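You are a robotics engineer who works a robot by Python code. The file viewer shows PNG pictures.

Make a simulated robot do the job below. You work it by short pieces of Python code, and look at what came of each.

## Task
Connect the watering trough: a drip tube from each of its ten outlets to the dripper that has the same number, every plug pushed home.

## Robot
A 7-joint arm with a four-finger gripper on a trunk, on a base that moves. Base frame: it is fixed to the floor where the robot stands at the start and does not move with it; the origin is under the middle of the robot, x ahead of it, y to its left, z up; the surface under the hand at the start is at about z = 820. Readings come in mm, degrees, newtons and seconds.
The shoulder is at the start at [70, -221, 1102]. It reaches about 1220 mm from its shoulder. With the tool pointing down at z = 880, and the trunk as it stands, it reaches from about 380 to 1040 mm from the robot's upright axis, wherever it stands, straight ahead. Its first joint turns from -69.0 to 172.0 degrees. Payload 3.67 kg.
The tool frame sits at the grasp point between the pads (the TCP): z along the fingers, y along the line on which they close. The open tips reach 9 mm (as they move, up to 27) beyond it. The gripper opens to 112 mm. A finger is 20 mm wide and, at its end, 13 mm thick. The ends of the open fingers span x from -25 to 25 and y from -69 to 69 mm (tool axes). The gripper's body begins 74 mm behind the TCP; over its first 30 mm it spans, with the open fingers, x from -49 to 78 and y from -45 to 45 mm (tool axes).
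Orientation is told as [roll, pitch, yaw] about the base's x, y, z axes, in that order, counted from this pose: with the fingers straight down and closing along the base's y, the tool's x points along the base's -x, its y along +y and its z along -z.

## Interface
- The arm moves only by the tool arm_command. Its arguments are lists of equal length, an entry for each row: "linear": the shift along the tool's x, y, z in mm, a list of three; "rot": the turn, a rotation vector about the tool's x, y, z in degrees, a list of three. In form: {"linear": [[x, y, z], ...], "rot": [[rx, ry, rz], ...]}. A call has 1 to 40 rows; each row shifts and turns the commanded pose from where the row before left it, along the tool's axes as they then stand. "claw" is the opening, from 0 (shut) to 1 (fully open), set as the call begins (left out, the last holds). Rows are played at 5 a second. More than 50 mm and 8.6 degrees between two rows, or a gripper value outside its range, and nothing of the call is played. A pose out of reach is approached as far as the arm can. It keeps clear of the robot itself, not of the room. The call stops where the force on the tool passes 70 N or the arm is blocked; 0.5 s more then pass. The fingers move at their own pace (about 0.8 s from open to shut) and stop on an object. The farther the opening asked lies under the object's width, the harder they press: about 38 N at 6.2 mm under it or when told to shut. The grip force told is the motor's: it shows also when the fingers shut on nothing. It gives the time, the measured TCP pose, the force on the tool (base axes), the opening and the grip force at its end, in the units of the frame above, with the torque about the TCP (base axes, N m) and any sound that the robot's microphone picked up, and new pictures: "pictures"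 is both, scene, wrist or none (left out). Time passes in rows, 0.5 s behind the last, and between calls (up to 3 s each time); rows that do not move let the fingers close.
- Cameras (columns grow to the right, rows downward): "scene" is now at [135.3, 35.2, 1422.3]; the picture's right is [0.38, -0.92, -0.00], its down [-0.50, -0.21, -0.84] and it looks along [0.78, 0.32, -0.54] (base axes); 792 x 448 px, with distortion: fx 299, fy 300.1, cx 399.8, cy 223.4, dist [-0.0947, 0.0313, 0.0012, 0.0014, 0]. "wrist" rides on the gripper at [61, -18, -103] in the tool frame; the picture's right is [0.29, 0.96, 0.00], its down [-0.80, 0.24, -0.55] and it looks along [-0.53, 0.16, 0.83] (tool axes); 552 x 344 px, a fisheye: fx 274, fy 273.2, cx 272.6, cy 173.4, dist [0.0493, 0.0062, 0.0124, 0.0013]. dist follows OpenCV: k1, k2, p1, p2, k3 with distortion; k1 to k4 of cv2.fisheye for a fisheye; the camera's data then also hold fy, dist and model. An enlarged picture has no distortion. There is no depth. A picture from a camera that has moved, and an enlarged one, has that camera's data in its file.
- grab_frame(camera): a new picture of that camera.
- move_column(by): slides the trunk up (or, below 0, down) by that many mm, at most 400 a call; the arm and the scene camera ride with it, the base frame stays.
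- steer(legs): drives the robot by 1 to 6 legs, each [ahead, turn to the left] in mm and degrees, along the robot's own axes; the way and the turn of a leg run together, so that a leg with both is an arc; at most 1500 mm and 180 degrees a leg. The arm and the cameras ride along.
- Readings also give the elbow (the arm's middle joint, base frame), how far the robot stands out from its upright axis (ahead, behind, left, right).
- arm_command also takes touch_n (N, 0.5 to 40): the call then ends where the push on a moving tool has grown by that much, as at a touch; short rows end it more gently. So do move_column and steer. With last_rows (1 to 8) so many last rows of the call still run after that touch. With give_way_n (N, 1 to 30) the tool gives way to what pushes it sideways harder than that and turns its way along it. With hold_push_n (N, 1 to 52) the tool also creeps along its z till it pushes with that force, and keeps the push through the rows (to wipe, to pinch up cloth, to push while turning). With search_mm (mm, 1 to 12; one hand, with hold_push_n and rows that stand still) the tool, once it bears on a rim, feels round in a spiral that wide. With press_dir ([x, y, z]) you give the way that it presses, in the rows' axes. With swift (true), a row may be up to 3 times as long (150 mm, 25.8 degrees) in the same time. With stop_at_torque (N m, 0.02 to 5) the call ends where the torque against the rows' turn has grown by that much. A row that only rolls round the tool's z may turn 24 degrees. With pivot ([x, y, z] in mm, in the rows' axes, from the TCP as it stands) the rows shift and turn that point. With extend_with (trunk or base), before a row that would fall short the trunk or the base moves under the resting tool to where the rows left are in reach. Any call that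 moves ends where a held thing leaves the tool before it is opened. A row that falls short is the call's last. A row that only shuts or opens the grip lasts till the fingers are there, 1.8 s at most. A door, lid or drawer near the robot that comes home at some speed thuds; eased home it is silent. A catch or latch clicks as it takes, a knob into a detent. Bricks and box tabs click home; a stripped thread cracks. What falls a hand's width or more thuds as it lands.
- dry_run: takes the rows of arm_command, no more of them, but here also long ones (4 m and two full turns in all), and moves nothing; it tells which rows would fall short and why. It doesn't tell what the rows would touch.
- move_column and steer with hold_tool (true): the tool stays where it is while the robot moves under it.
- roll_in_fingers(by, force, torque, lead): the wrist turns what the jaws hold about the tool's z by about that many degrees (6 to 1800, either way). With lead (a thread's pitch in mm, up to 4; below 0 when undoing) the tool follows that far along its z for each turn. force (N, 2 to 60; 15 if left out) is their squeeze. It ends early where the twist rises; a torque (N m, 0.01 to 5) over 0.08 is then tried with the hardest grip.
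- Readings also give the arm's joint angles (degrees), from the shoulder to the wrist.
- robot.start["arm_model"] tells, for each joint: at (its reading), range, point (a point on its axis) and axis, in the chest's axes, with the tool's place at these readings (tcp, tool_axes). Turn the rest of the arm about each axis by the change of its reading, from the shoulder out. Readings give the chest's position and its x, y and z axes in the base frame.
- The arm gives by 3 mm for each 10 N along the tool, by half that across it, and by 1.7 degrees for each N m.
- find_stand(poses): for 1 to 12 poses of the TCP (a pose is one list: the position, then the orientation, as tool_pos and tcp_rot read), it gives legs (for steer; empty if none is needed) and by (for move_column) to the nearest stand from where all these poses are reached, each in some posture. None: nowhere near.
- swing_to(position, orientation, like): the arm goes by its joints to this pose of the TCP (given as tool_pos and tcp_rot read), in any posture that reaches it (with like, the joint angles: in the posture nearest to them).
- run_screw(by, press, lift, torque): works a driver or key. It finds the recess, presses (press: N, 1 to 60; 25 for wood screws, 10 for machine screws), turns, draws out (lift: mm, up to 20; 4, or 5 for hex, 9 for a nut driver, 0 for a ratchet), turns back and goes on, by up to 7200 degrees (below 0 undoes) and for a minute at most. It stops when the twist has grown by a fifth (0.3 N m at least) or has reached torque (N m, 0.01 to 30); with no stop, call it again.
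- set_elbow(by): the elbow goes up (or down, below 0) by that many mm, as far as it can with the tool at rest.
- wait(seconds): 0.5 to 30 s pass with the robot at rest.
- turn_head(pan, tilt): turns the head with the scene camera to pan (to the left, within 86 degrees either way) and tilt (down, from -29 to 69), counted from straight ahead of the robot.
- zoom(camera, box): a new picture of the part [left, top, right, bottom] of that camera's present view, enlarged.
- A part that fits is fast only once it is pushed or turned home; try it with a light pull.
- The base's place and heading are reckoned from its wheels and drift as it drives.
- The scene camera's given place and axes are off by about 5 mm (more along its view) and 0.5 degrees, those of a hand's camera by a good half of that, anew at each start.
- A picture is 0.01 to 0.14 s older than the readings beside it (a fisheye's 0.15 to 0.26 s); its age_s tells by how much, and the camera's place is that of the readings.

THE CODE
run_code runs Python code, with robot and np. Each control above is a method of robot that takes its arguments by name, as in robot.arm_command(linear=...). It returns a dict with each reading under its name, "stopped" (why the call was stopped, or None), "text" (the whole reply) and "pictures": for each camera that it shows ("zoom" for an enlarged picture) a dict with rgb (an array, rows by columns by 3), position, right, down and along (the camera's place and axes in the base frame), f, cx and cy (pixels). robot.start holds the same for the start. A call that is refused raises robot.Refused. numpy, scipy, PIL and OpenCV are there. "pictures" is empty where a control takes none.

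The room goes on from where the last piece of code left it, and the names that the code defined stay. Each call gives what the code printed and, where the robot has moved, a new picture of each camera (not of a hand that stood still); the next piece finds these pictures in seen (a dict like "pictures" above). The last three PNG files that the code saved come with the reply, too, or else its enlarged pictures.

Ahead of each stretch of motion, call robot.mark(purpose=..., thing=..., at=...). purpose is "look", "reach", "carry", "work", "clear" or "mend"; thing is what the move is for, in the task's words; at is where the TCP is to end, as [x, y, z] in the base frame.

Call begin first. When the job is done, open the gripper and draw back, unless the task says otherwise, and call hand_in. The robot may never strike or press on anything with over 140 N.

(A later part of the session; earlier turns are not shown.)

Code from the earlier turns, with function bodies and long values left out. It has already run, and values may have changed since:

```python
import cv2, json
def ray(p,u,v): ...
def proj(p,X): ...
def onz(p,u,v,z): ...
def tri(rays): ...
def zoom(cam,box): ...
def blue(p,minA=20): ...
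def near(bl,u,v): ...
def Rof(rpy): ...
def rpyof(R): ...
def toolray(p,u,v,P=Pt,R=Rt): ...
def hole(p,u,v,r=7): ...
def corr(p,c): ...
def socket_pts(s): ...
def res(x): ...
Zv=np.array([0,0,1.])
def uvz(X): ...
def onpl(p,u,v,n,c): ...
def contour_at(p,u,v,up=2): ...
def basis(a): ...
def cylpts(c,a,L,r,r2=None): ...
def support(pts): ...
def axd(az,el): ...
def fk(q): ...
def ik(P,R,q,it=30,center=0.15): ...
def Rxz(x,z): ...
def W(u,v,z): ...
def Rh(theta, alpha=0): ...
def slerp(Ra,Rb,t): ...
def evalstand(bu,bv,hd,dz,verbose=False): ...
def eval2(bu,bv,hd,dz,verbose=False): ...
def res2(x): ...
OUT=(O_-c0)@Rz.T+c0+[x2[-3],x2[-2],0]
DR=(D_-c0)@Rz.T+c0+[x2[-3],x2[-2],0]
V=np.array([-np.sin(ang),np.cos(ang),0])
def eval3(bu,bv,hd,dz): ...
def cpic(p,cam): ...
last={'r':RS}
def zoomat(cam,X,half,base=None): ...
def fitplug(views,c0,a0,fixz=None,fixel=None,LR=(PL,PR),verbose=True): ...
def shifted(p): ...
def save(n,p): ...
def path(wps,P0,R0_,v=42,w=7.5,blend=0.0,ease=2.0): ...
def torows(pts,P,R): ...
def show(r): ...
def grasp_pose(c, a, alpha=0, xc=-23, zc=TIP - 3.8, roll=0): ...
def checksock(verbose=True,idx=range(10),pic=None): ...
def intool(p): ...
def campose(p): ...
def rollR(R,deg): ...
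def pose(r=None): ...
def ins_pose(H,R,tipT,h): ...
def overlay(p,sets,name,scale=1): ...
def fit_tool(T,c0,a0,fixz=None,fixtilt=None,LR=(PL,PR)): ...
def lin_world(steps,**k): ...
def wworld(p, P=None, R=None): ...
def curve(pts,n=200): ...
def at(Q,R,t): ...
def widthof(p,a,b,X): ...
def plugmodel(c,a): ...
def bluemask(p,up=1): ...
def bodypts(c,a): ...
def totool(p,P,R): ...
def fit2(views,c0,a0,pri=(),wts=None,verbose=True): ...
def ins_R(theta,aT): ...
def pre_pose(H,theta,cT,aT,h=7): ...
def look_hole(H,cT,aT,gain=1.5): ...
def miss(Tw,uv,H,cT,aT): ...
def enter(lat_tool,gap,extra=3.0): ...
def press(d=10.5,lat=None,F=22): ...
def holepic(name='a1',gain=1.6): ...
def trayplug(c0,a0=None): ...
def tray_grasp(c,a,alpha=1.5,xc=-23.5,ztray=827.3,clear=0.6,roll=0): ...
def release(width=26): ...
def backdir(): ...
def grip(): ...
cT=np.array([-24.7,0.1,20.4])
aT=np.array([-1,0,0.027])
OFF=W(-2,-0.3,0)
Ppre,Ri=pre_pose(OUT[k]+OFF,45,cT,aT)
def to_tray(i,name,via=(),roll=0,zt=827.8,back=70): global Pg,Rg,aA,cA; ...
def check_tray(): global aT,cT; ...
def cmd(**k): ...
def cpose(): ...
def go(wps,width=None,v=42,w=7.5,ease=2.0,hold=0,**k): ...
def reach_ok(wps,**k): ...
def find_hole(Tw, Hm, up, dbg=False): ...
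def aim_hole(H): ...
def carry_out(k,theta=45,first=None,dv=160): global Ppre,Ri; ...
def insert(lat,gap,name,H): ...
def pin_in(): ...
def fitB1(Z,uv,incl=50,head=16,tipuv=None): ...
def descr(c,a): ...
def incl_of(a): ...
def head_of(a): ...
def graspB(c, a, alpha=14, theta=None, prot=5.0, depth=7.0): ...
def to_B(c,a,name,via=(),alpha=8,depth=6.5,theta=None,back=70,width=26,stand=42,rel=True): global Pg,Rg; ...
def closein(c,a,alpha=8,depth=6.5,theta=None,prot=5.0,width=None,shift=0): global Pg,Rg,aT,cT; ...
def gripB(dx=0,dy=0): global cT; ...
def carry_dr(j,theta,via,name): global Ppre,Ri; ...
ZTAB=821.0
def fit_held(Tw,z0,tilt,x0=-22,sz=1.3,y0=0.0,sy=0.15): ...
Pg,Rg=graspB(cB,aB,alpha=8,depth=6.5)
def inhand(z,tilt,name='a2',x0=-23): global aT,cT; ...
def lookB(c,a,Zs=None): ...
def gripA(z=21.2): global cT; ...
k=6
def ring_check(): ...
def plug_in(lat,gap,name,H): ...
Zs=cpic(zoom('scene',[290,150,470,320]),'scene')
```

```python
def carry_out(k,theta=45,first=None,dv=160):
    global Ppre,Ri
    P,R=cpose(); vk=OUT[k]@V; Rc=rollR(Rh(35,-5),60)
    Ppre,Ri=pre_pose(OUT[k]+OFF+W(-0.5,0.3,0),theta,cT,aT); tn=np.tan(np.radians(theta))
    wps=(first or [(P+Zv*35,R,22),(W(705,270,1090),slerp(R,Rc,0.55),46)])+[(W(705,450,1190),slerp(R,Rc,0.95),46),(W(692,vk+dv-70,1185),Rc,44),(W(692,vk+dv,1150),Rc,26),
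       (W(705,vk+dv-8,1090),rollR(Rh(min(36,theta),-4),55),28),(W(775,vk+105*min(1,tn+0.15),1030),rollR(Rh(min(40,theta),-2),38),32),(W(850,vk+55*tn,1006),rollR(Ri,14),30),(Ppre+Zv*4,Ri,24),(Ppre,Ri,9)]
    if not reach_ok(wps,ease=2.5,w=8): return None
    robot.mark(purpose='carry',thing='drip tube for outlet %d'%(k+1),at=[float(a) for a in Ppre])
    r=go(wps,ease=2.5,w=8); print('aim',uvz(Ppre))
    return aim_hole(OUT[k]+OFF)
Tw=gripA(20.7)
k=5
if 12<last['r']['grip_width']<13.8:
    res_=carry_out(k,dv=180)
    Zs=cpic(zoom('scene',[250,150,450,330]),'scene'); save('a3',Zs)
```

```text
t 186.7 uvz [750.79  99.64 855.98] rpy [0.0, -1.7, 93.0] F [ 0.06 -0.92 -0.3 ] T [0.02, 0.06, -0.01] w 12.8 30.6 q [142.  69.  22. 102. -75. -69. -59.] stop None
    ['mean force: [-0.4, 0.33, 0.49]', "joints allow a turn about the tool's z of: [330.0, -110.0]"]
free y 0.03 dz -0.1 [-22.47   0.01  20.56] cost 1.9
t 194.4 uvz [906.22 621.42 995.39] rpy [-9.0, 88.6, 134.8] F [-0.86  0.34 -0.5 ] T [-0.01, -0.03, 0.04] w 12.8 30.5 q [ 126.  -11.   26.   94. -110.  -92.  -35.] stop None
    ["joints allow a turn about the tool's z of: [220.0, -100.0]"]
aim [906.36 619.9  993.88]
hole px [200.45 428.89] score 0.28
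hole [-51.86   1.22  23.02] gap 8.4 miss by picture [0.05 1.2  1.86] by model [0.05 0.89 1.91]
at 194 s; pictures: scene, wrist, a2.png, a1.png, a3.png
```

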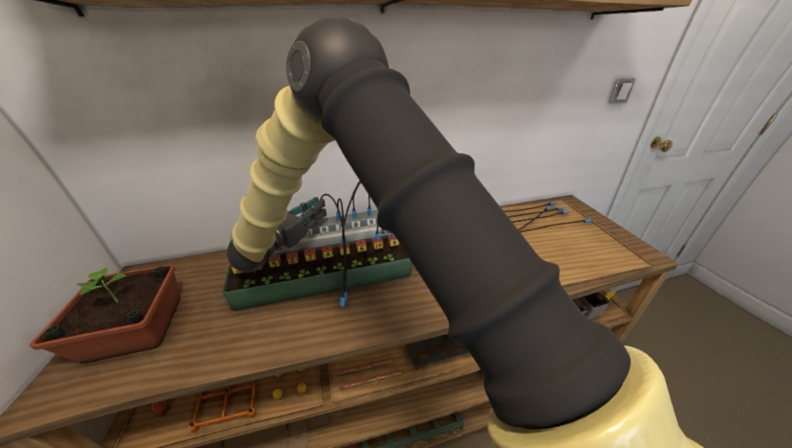

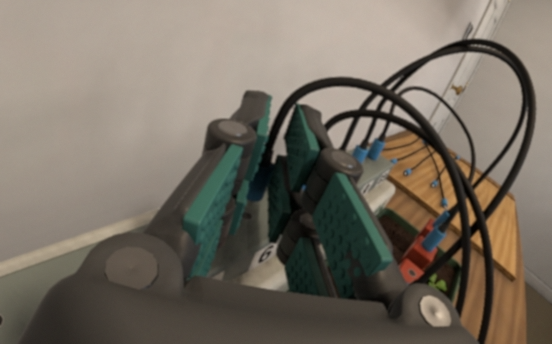

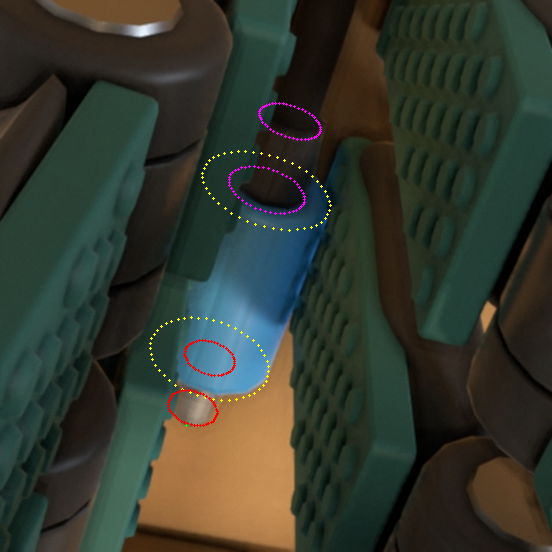

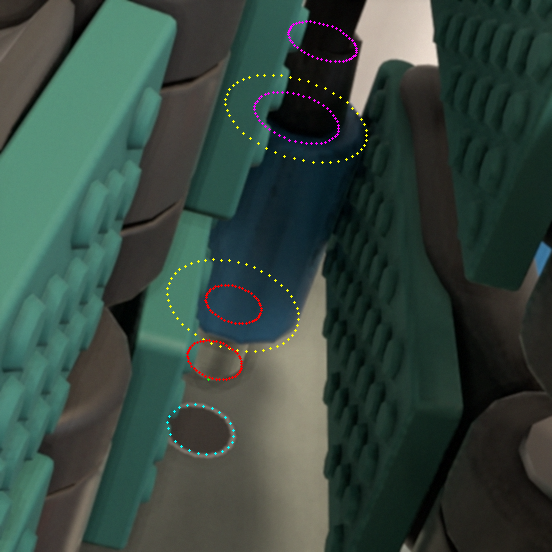

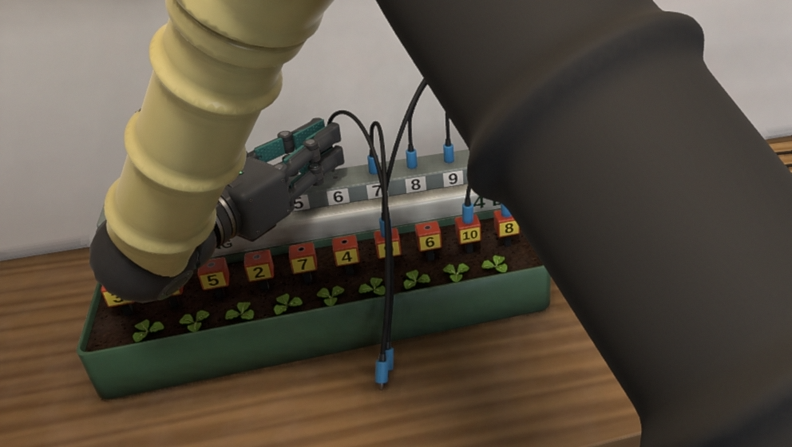

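```python
r=plug_in([0,0.9,1.2],8.0,'outlet 6',OUT[k])
Zs=cpic(zoom('scene',[310,185,380,315]),'scene'); save('a3',Zs)
```

```text
t 196.0 uvz [906.03 619.99 984.52] rpy [-11.4, 88.7, 132.5] F [-0.07  0.21  2.8 ] T [-0.03, 0.0, 0.03] w 12.8 30.9 q [ 126.  -11.   25.   94. -110.  -92.  -34.] stop None
    ["joints allow a turn about the tool's z of: [220.0, -110.0]"]
  went [ -0.19  -1.43 -10.87] of 11.0
t 198.2 uvz [906.63 620.4  976.72] rpy [-23.6, 89.1, 120.2] F [-1.68  0.26 11.8 ] T [-0.19, -0.12, -0.03] w 12.8 30.7 q [ 125.  -12.   25.   94. -110.  -93.  -34.] stop None
    ["joints allow a turn about the tool's z of: [220.0, -110.0]", 'heard: snap']
  went [ 0.6   0.41 -7.8 ]
at 198 s; pictures: scene, wrist, a1.png, a2.png, a3.png
```

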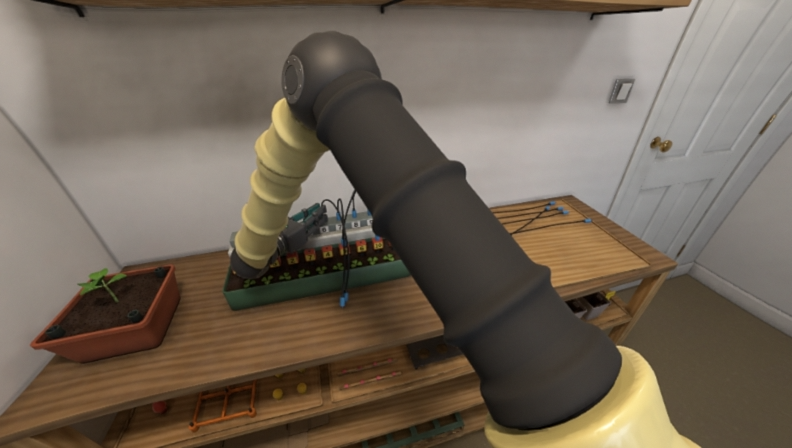

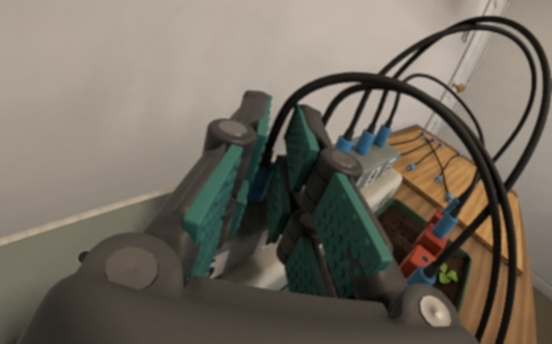

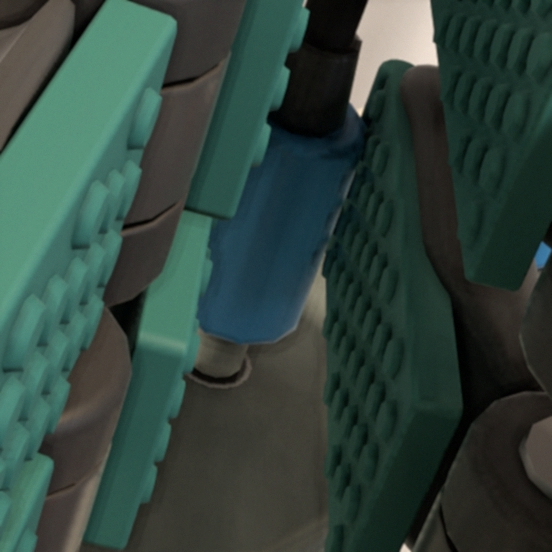

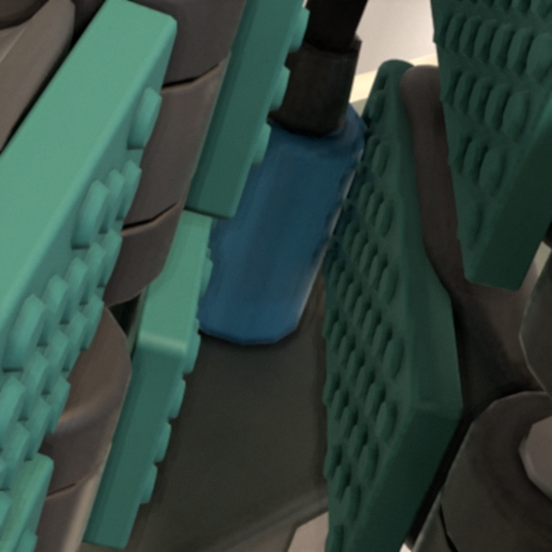

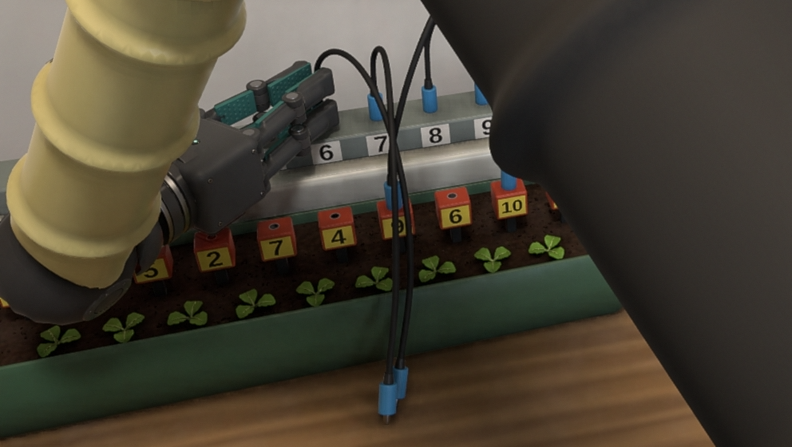

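```python
Zc=cpic(zoom('scene',[325,190,365,255]),'scene'); Zs2=cpic(zoom('scene',[318,278,372,314]),'scene'); Zw=zoom('wrist',[400,90,552,344])
```

```text
at 198 s; pictures: 392_zoom.png, 393_zoom.png, 394_zoom.png
```

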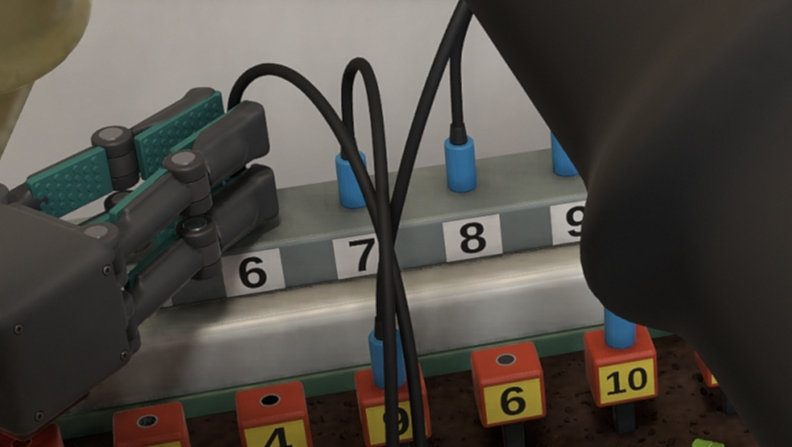

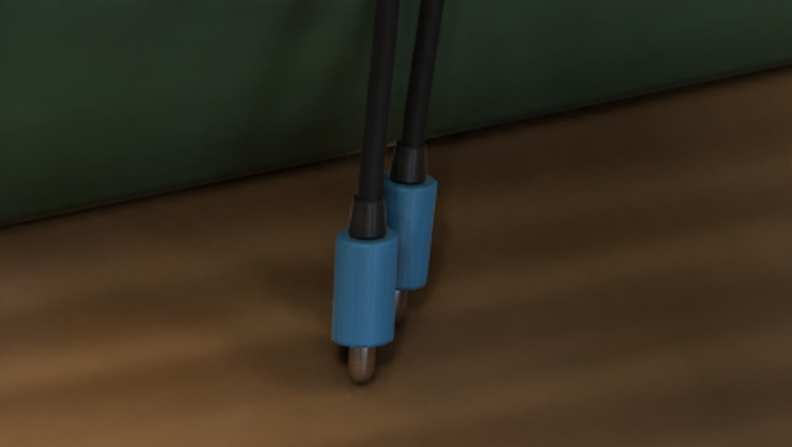

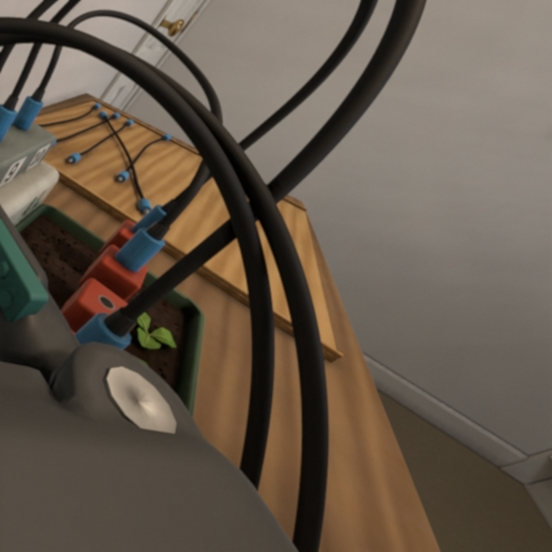

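```python
def cut(Z,poly):
    Q=dict(Z); im=Z['rgb'].copy().astype(np.uint8); cv2.fillPoly(im,[np.array(poly,np.int32)],(90,60,30)); Q['rgb']=im; return Q
Z7=cut(Zs2,[(384,170),(450,170),(450,300),(397,300),(398,240),(384,228)])
cB,aB=fitB1(Z7,(365,290),incl=55,head=5)
print('tip 6',uvz(onz(Zs2,397,310,ZTAB+2.75)))
overlay(Z7,plugmodel(cB,aB),'a3')
r=to_B(cB,aB,'free plug of the tube of outlet 7',via=[(W(715,670,985),0.4)],alpha=2,depth=6,theta=15,width=24,stand=40)
if r: 
    Zw=zoom('wrist',[170,0,370,210]); save('a1',Zw)
    Zs=cpic(zoom('scene',[290,165,410,320]),'scene'); save('a2',Zs)
```

```text
plug [702.35 588.18 839.27] incl 58.1 head 19.6 tip z 821.0
tip 6 [708.77 582.22 823.75]
grasp [696.58 588.86 866.24] pitch 34 in tool [-19.21   0.    19.79] lowest 829.7 max u 738.5 at z 873.0
t 199.2 uvz [906.92 620.44 976.42] rpy [-21.2, 89.1, 122.5] F [-0.48  0.78  0.  ] T [0.01, 0.01, 0.02] w 23.8 0.0 q [ 125.  -12.   25.   94. -110.  -93.  -34.] stop None
    ['mean force: [-0.35, -0.11, 0.31]', "joints allow a turn about the tool's z of: [220.0, -110.0]"]
t 202.5 uvz [663.61 598.54 888.2 ] rpy [-3.3, 56.1, 169.7] F [-0.37  0.87 -0.2 ] T [0.01, -0.02, 0.01] w 23.8 0.1 q [ 133.    5.   36.  136. -127.  -75.  -22.] stop None
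    ["joints allow a turn about the tool's z of: [230.0, -70.0]"]
at 203 s; pictures: scene, wrist, a3.png, a1.png, a2.png
```

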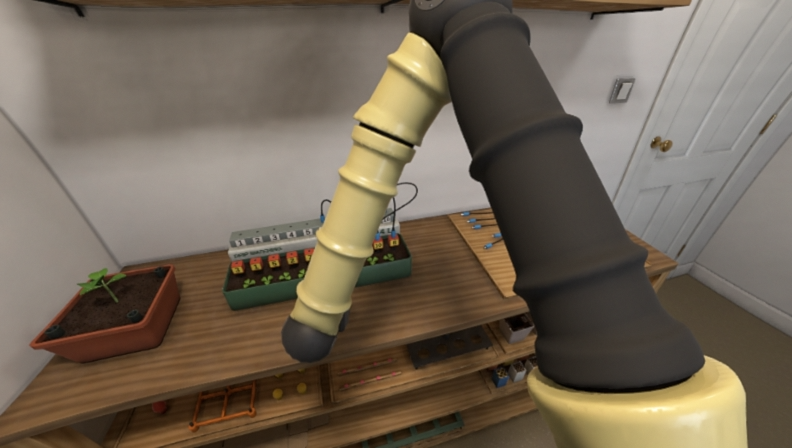

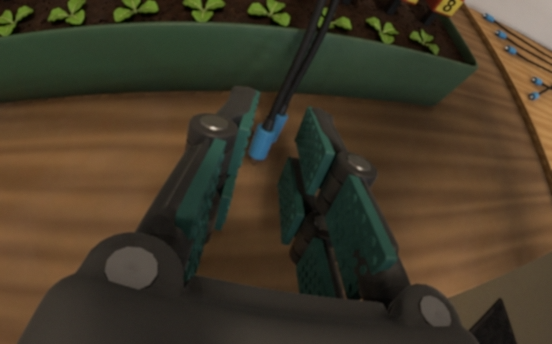

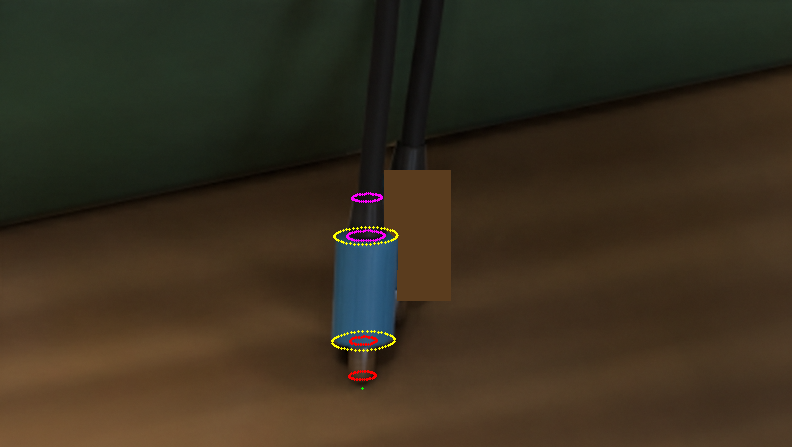

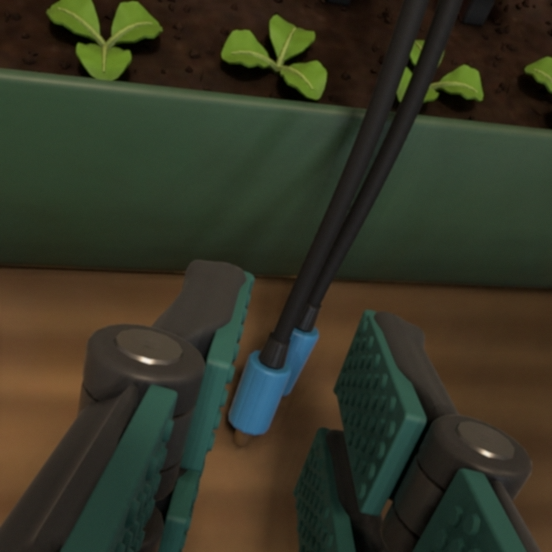

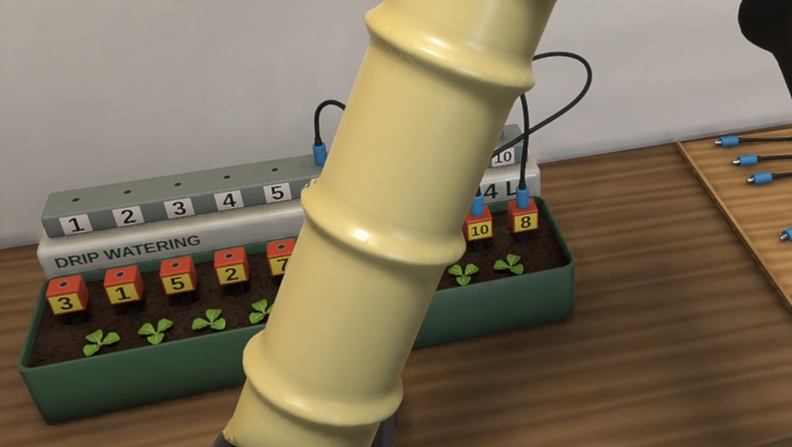

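```python
Ww=wworld(cut(Zw,[(290,325),(325,325),(325,400),(282,400),(291,369),(286,358)]))
tab=[lambda c,a:((c+18.3*a)[2]-ZTAB-2.75)/0.7]
c2,a2=fit2([Ww,Z7],cB,aB,pri=tab,wts=[0.7,1.5]); descr(c2,a2)
overlay(Ww,plugmodel(c2,a2),'a3')
def closein(c,a,alpha=8,depth=6.5,theta=None,prot=5.0,width=None,shift=0,fit=True):
    global Pg,Rg,cT,aT
    Pg,Rg=graspB(c,a,alpha=alpha,depth=depth,theta=theta,prot=prot); Pg=Pg+Rg[:,1]*shift
    P,R=pose(); Pe,Re=cpose(); Pt_=Pe+(Pg-P); Rt_=Rg@R.T@Re
    r=go([(Pt_-Rg[:,2]*18,Rt_,14),(Pt_,Rt_,9)],ease=1.5,width=width)
    c0,a0=Rg.T@(c-Pg),Rg.T@a
    Tw=intool(zoom('wrist',[215,130,315,230])); cT,aT=c0,a0
    if fit: cT,aT=fit2([Tw],c0,a0,pri=[lambda c,a:(c[2]-c0[2])/0.8,lambda c,a:(a[2]-a0[2])/0.02],wts=[0.01])
    print('planned',c0,a0.round(3)); overlay(Tw,plugmodel(cT,aT),'a1'); return Tw
Tw=closein(c2,a2,alpha=2,depth=6,theta=15,fit=False)
```

```text
fit [601.11 690.67 839.8 ] [-0.46  0.11 -0.88] shifts [-0.35  0.15  0.56 -0.63 -0.15 -0.09] cost 14.2
plug [701.21 588.78 839.8 ] incl 61.6 head 22.1 tip z 821.0
grasp [693.7  589.58 866.33] pitch 30 in tool [-19.21   0.    19.79] lowest 830.0 max u 735.2 at z 876.0
t 204.0 uvz [694.34 589.32 866.8 ] rpy [-6.5, 59.4, 167.2] F [-0.88 -0.47 -0.9 ] T [-0.04, 0.01, -0.03] w 23.8 0.0 q [ 129.    4.   32.  133. -133.  -77.  -19.] stop None
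    ["joints allow a turn about the tool's z of: [240.0, -70.0]"]
planned [-19.21   0.    19.79] [-1.    0.    0.04]
at 204 s; pictures: scene, wrist, a3.png, a1.png
```

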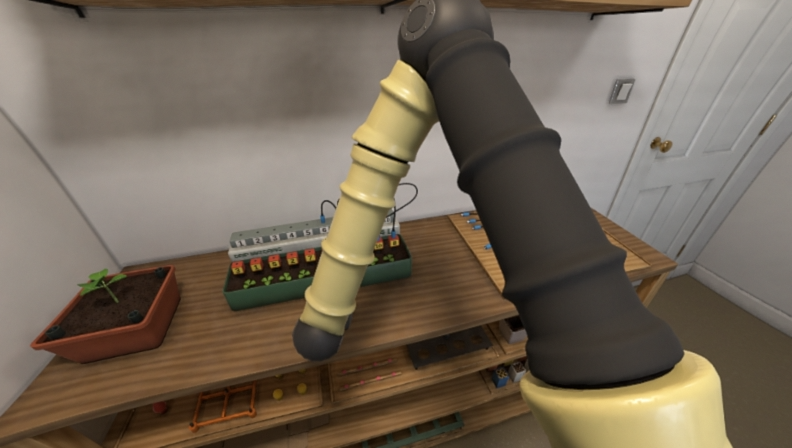

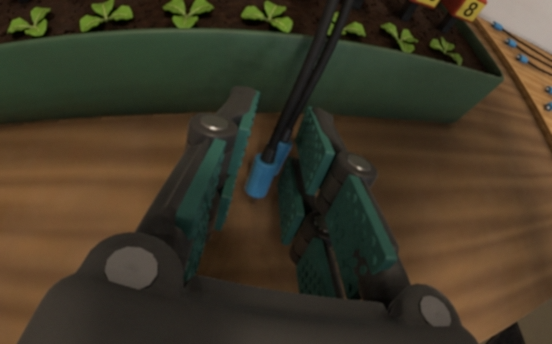

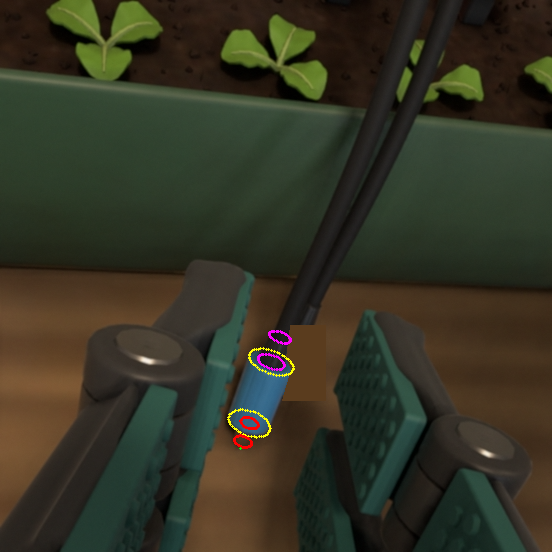

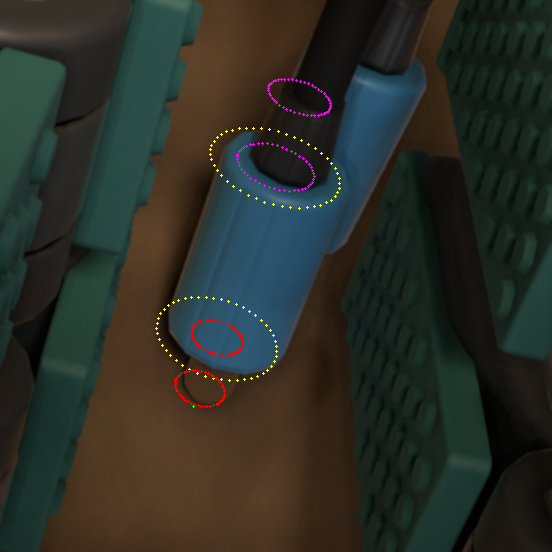

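```python
cmd(linear=[[0.5,0.8,0],[0,0,0],[0,0,0]],rot=[[0,0,0]]*3,claw=4/112)
Tw=intool(cut(zoom('wrist',[215,130,315,230]),[(325,0),(552,0),(552,260),(322,260),(338,190)])); cT,aT=fit_held(Tw,19.9,0.04,-19.5); overlay(Tw,plugmodel(cT,aT),'a2')
if 12<last['r']['grip_width']<13.8:
    res_=carry_dr(4,32,[(W(692,592,905),0.15,18),(W(712,625,968),0.6,28),(W(765,655,985),0.9,28)],'7')
    Zs=cpic(zoom('scene',[260,150,440,320]),'scene'); save('a3',Zs)
```

```text
t 204.9 uvz [694.91 587.28 866.7 ] rpy [-6.6, 60.0, 167.0] F [-0.39 -0.55 -0.6 ] T [0.01, -0.03, 0.03] w 12.7 31.7 q [ 129.    4.   32.  133. -134.  -78.  -18.] stop None
    ['mean force: [-0.19, -0.46, -0.16]', "joints allow a turn about the tool's z of: [240.0, -70.0]"]
free y -0.18 dz 0.8 [-21.06  -0.07  20.67] cost 0.8
t 207.8 uvz [801.24 661.87 973.91] rpy [-4.6, 87.9, 152.2] F [-0.61 -0.01 -0.2 ] T [-0.01, 0.01, 0.01] w 12.7 31.3 q [ 130.  -12.   32.  111. -116.  -95.  -25.] stop None
    ["joints allow a turn about the tool's z of: [210.0, -40.0]"]
aim [801.37 661.91 972.87]
hole px [203.88 413.04] score 0.41
hole [-50.06   1.09  23.46] gap 8.1 miss by picture [0.06 1.17 1.64] by model [-0.   -0.03 -0.02]
at 208 s; pictures: scene, wrist, a2.png, a1.png, a3.png
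```

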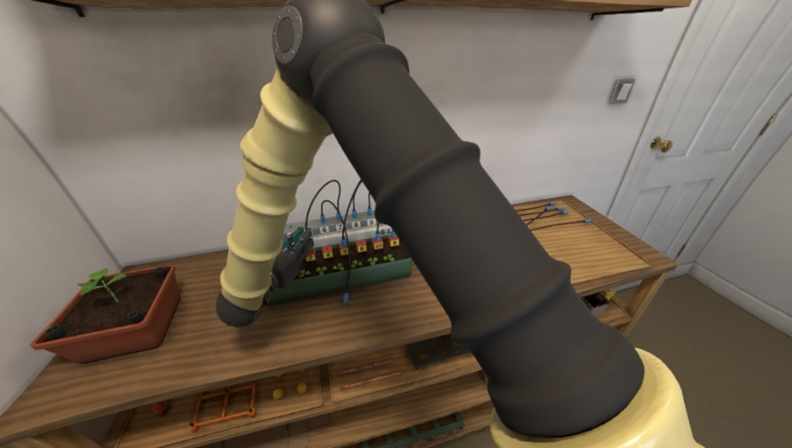

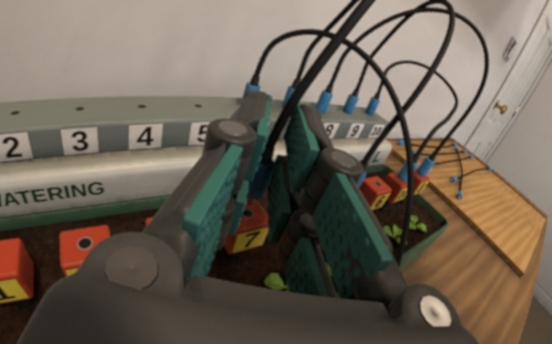

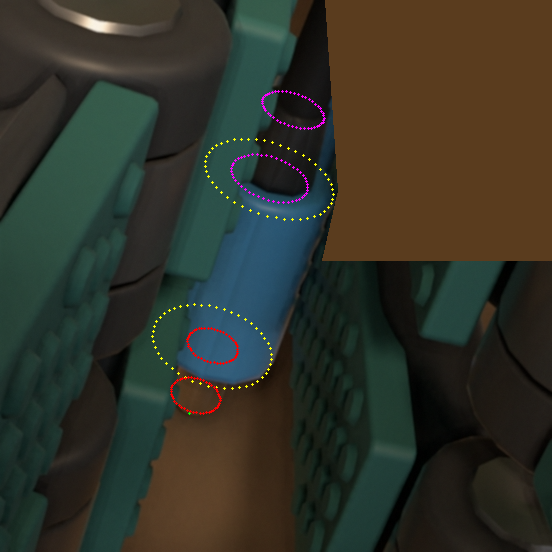

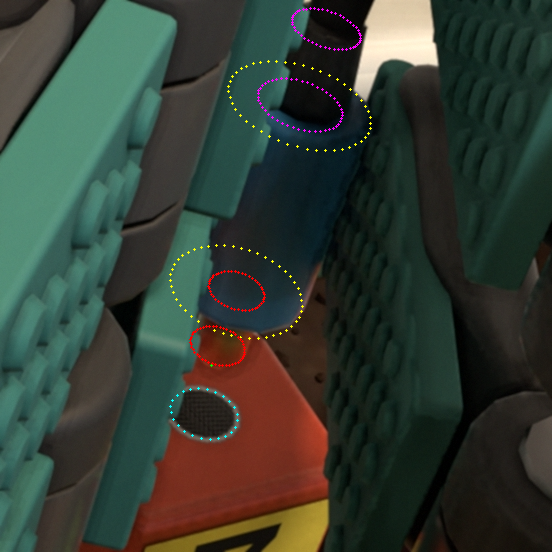

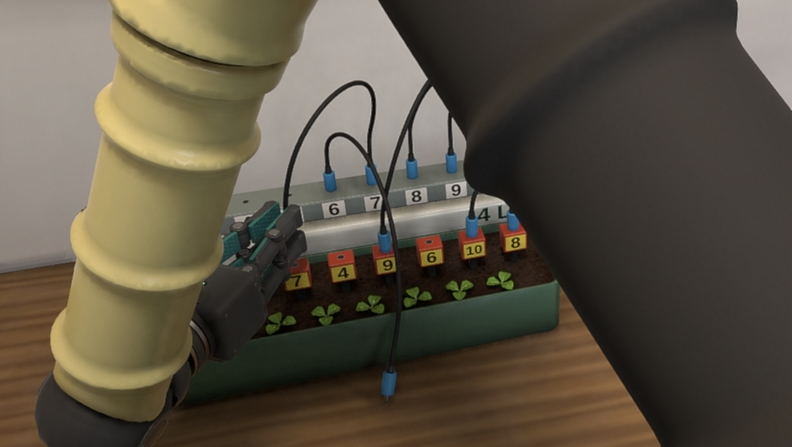

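```python
DR[:,2]=924.2
r=plug_in([0,0.8,-0.2],7.0,'dripper 7',DR[4])
Zs2=cpic(zoom('scene',[318,278,372,314]),'scene'); save('a3',Zs2)
```

```text
t 209.1 uvz [801.9  661.08 964.49] rpy [-8.2, 88.0, 148.7] F [0.88 0.47 2.4 ] T [0.06, -0.1, 0.02] w 12.7 31.5 q [ 129.  -12.   31.  111. -117.  -95.  -24.] stop None
    ["joints allow a turn about the tool's z of: [210.0, -40.0]"]
  went [ 0.66 -0.8  -9.42] of 10.0
t 211.2 uvz [800.32 662.17 955.6 ] rpy [-10.3, 88.3, 146.7] F [-0.27  0.85 10.8 ] T [-0.07, -0.21, 0.01] w 12.7 31.3 q [ 128.  -12.   31.  110. -117.  -96.  -24.] stop None
    ["joints allow a turn about the tool's z of: [210.0, -40.0]", 'heard: snap']
  went [-1.58  1.09 -8.89]
at 211 s; pictures: scene, wrist, a1.png, a2.png, a3.png
```

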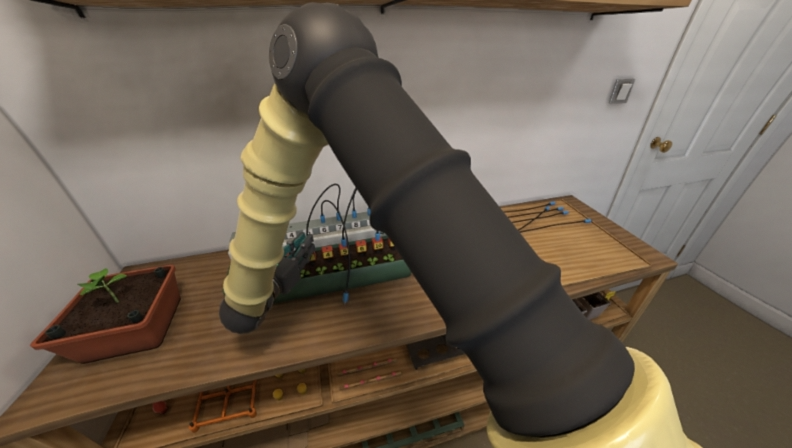

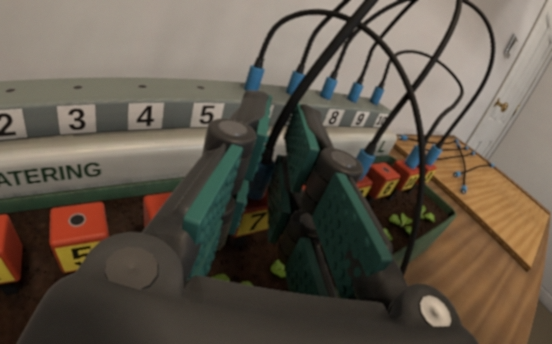

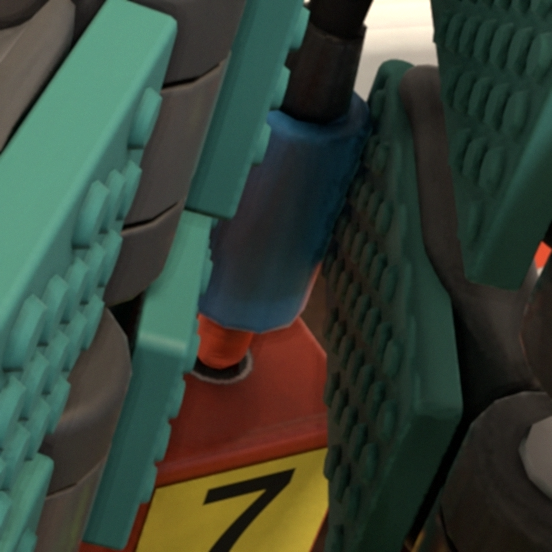

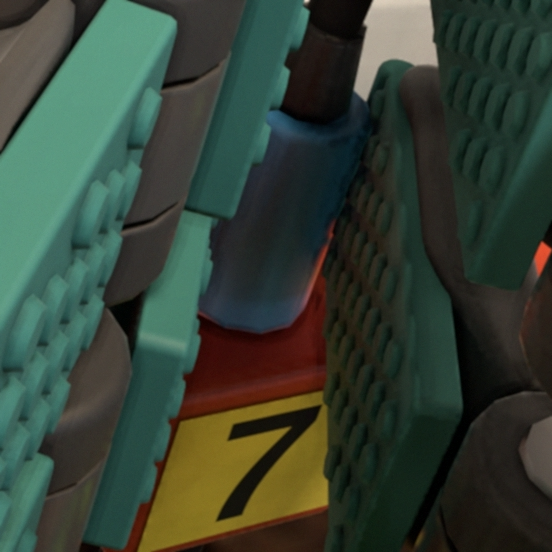

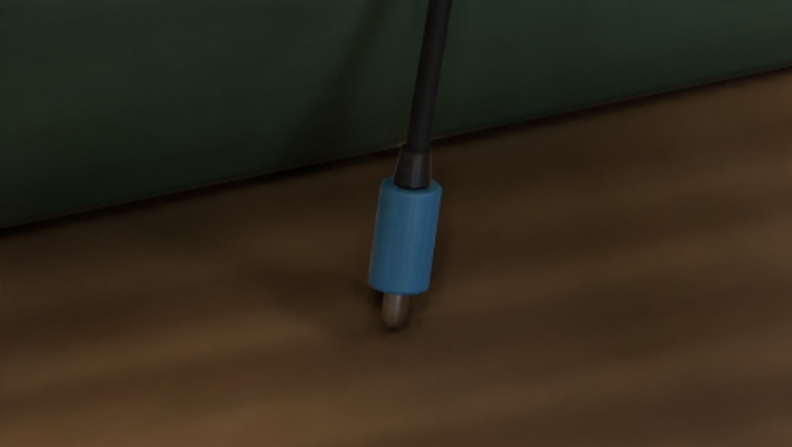

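```python
cB,aB=fitB1(Zs2,(405,237),incl=60,head=25)
r=to_B(cB,aB,'free plug of the tube of outlet 6',via=[(W(700,650,945),0.6)],alpha=2,depth=6,theta=14,back=45,width=24,stand=40)
if r: c2,a2=lookB(cB,aB,Zs2); graspB(c2,a2,alpha=2,depth=6,theta=14)
```

```text
plug [715.28 578.08 839.11] incl 57.0 head 30.6 tip z 821.0
grasp [708.87 576.49 865.89] pitch 34 in tool [-19.21   0.    19.79] lowest 827.1 max u 751.1 at z 875.0
t 212.2 uvz [800.58 662.02 955.59] rpy [-11.2, 88.4, 145.6] F [-1.07  0.27  0.2 ] T [0.02, 0.0, -0.02] w 23.6 0.4 q [ 128.  -12.   31.  110. -117.  -96.  -24.] stop None
    ['mean force: [-0.11, 0.2, 0.02]', "joints allow a turn about the tool's z of: [210.0, -40.0]"]
t 214.7 uvz [676.95 584.35 887.16] rpy [-13.2, 55.1, 159.5] F [ 0.15  0.28 -0.6 ] T [0.01, -0.02, -0.02] w 23.6 0.1 q [ 132.    9.   35.  136. -131.  -75.  -18.] stop None
    ["joints allow a turn about the tool's z of: [240.0, -80.0]"]
plug [715.76 577.5  838.36] incl 53.6 head 31.3 tip z 820.9
plug [715.19 577.69 839.2 ] incl 57.9 head 31.7 tip z 821.0
grasp [708.27 576.09 865.86] pitch 33 in tool [-19.21   0.    19.79] lowest 827.0 max u 750.4 at z 876.0
at 215 s; pictures: scene, wrist, a1.png
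```

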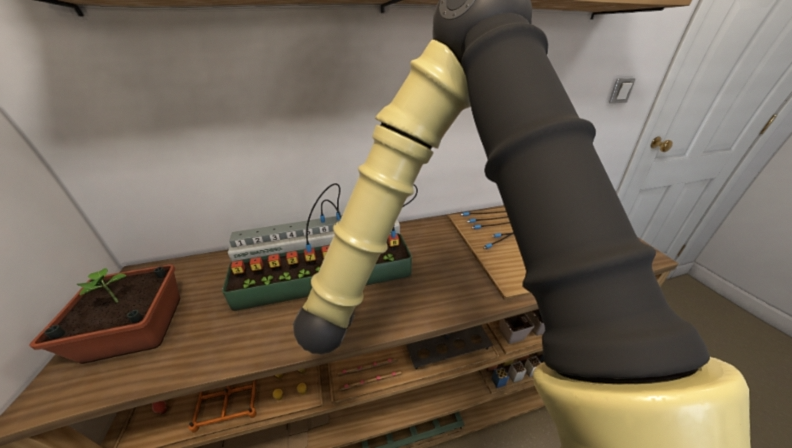

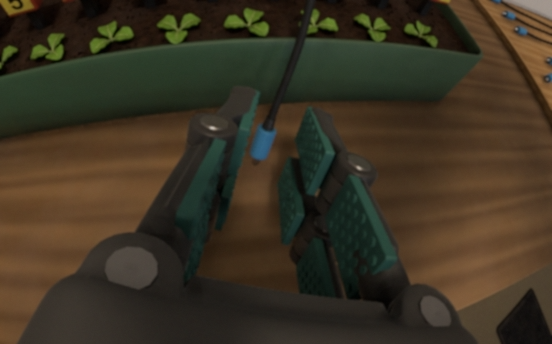

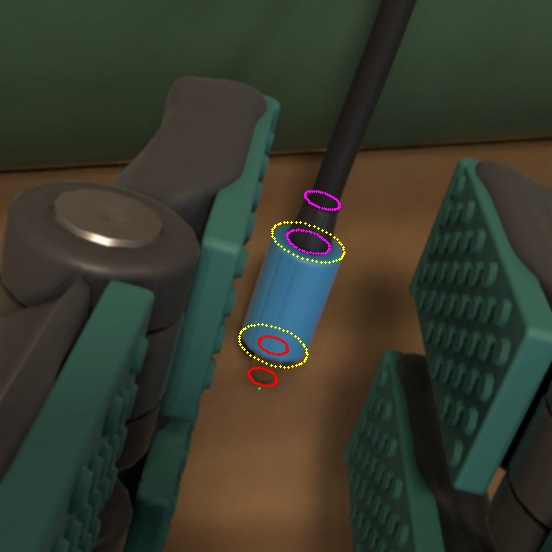

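```python
def take_B(c,a,**k):
    Tw=closein(c,a,**k)
    ok=abs(cT[1])<3.5 and -24<cT[0]<-16 and np.linalg.norm(last['r']['ft_force'])<4
    if not ok: print('check the grasp'); return False
    dx=cT[0]+19.5; dx=dx if abs(dx)>1.2 else 0; dy=cT[1] if abs(cT[1])>1.2 else 0
    gripB(float(dx),float(dy))
    return 12<last['r']['grip_width']<13.8
if take_B(c2,a2,alpha=2,depth=6,theta=14):
    res_=carry_dr(7,18,[(W(704,575,905),0.15,18),(W(722,555,985),0.65,28),(W(765,530,1005),0.95,24)],'6')
    Zs=cpic(zoom('scene',[260,150,440,320]),'scene'); save('a3',Zs)
```

```text
grasp [708.27 576.09 865.86] pitch 33 in tool [-19.21   0.    19.79] lowest 827.0 max u 750.4 at z 876.0
t 216.1 uvz [708.02 576.06 865.83] rpy [-14.5, 55.9, 158.0] F [0.15 0.28 0.7 ] T [0.0, 0.01, -0.01] w 23.6 0.1 q [ 129.    9.   32.  133. -135.  -75.  -17.] stop None
    ["joints allow a turn about the tool's z of: [240.0, -80.0]"]
fit [-19.07  -0.14  19.99] [-1.   -0.    0.04] shifts [ 0.   -0.   -0.22] cost 5.6
planned [-19.21   0.    19.79] [-1.    0.    0.04]
t 216.6 uvz [708.   576.07 865.82] rpy [-14.5, 55.9, 158.0] F [ 0.18 -1.45  0.  ] T [0.03, -0.01, -0.01] w 12.7 30.7 q [ 129.    9.   32.  133. -135.  -74.  -17.] stop None
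    ['mean force: [-0.3, -0.28, -0.07]', "joints allow a turn about the tool's z of: [240.0, -80.0]"]
free y -0.20 dz 0.9 [-20.99  -0.08  20.85] cost 0.6
t 219.5 uvz [799.63 517.57 973.68] rpy [-10.0, 87.6, 160.8] F [-0.08  0.11 -0.4 ] T [0.03, -0.01, 0.06] w 12.7 31.2 q [ 133.    2.   21.  127. -144.  -91.  -18.] stop None
    ["joints allow a turn about the tool's z of: [220.0, -50.0]"]
aim [799.11 519.17 973.95]
hole px [181.93 414.1 ] score 0.46
hole [-48.67  -1.32  21.05] gap 6.7 miss by picture [-0.04 -1.23 -0.84] by model [-0.04 -1.13 -0.81]
at 220 s; pictures: scene, wrist, a2.png, a1.png, a3.png
```

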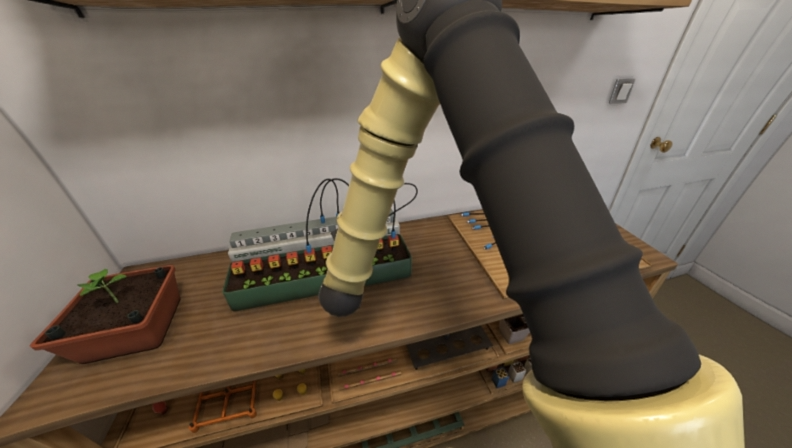

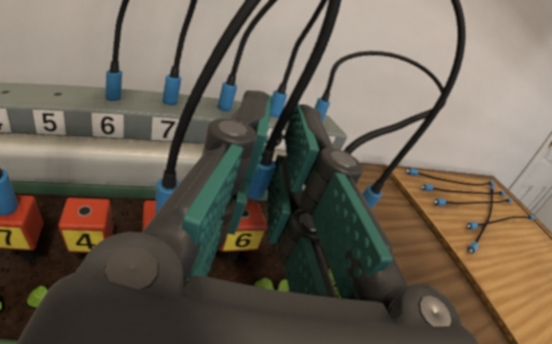

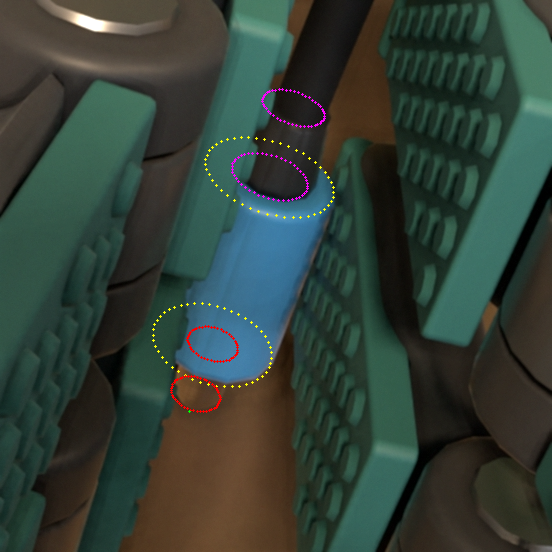

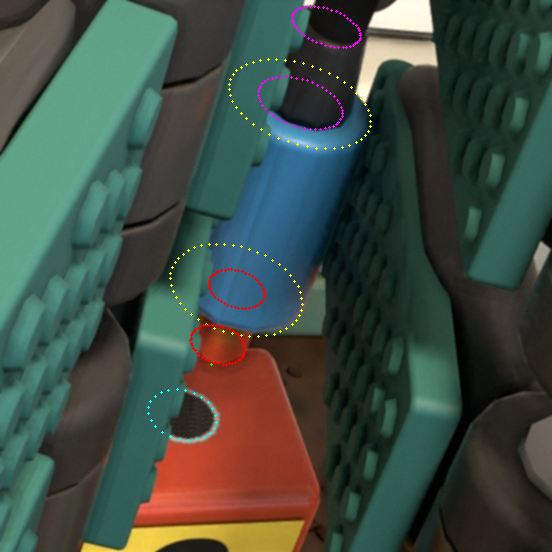

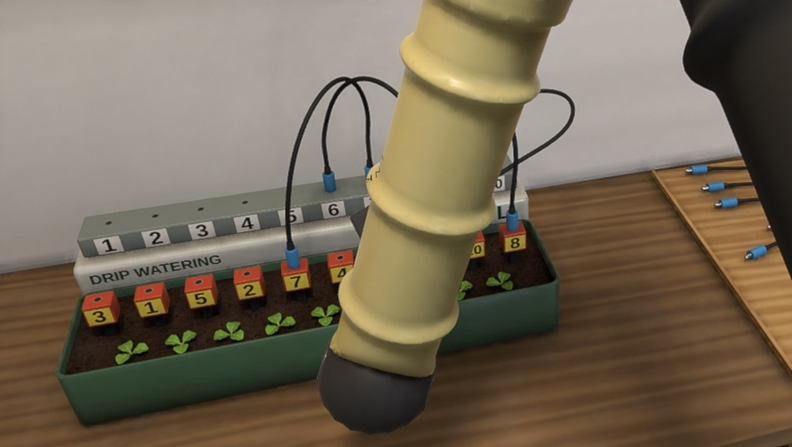

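```python
r=plug_in([0,-1.5,-1.1],6.9,'dripper 6',DR[7])
```

```text
t 221.0 uvz [799.33 519.09 963.88] rpy [-11.2, 87.7, 159.7] F [-0.82  1.85  3.  ] T [0.06, -0.06, 0.05] w 12.7 30.9 q [ 132.    2.   20.  127. -144.  -91.  -17.] stop None
    ["joints allow a turn about the tool's z of: [220.0, -50.0]"]
  went [-0.29  1.52 -9.8 ] of 9.9
t 223.0 uvz [798.52 520.03 956.03] rpy [1.9, 88.4, 172.4] F [-1.61 -1.87 12.  ] T [-0.07, -0.17, -0.01] w 12.7 31.0 q [ 131.    2.   20.  126. -144.  -92.  -17.] stop None
    ["joints allow a turn about the tool's z of: [220.0, -50.0]", 'heard: snap']
  went [-0.82  0.93 -7.86]
at 223 s; pictures: scene, wrist, a1.png, a2.png
```

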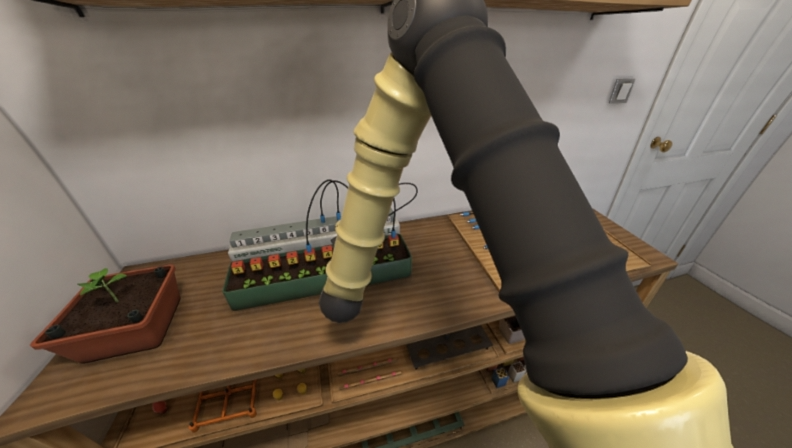

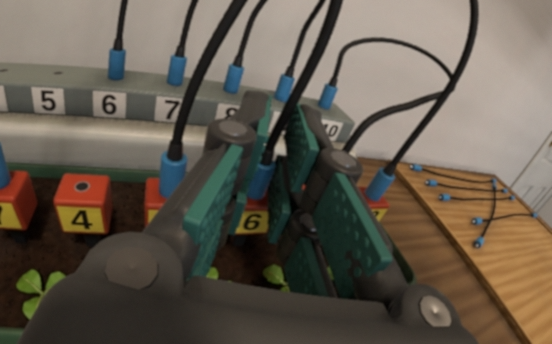

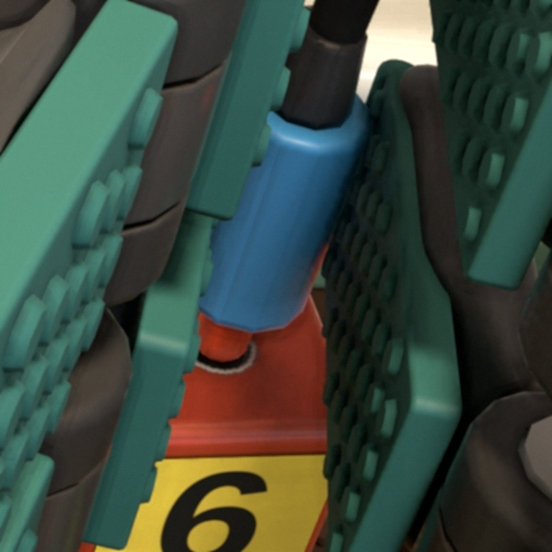

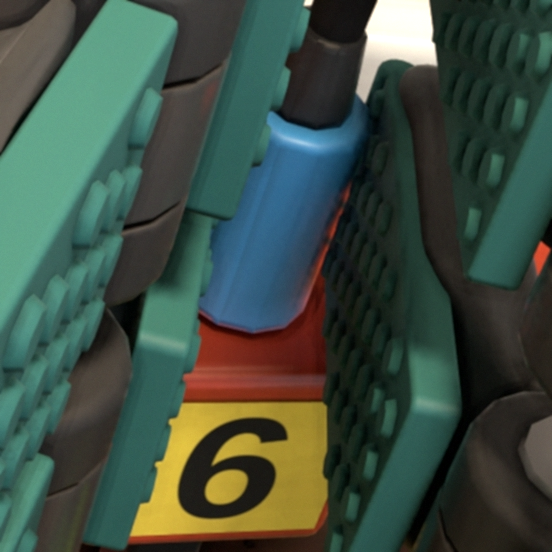

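```python
def release(width=None):
    return cmd(linear=[[0,0,0]],rot=[[0,0,0]],claw=(width or RELW)/112)
RELW=23
Tw=to_tray(4,'plug of the drip tube for outlet 5',via=[(W(735,420,975),0.3),(W(765,230,965),0.75)],zt=828.6,back=48)
Zs=cpic(zoom('scene',[290,150,470,300]),'scene'); save('a3',Zs)
Zt=cpic(zoom('scene',[445,185,625,290]),'scene'); save('a1',Zt)
```

```text
t 224.1 uvz [800.03 519.44 955.55] rpy [1.4, 88.3, 172.0] F [-0.69  0.11 -0.5 ] T [0.0, 0.01, -0.02] w 22.4 0.1 q [ 131.    1.   20.  126. -144.  -92.  -17.] stop None
    ['mean force: [-0.54, 0.09, -0.06]', "joints allow a turn about the tool's z of: [220.0, -50.0]"]
t 229.2 uvz [813.95  93.23 856.55] rpy [0.1, -1.4, 115.9] F [-0.22  0.54 -0.2 ] T [0.05, -0.02, 0.01] w 22.4 0.1 q [138.  57.  17.  91. -62. -62. -90.] stop None
    ["joints allow a turn about the tool's z of: [340.0, -80.0]"]
aim [812.75  93.87 856.55]
fit [-24.43   0.49  22.4 ] [-1.    0.01  0.02] shifts [ 0.   -0.   -0.54] cost 27.5
expected [-23.8    0.81  22.33]
at 229 s; pictures: scene, wrist, a2.png, a3.png, a1.png
```

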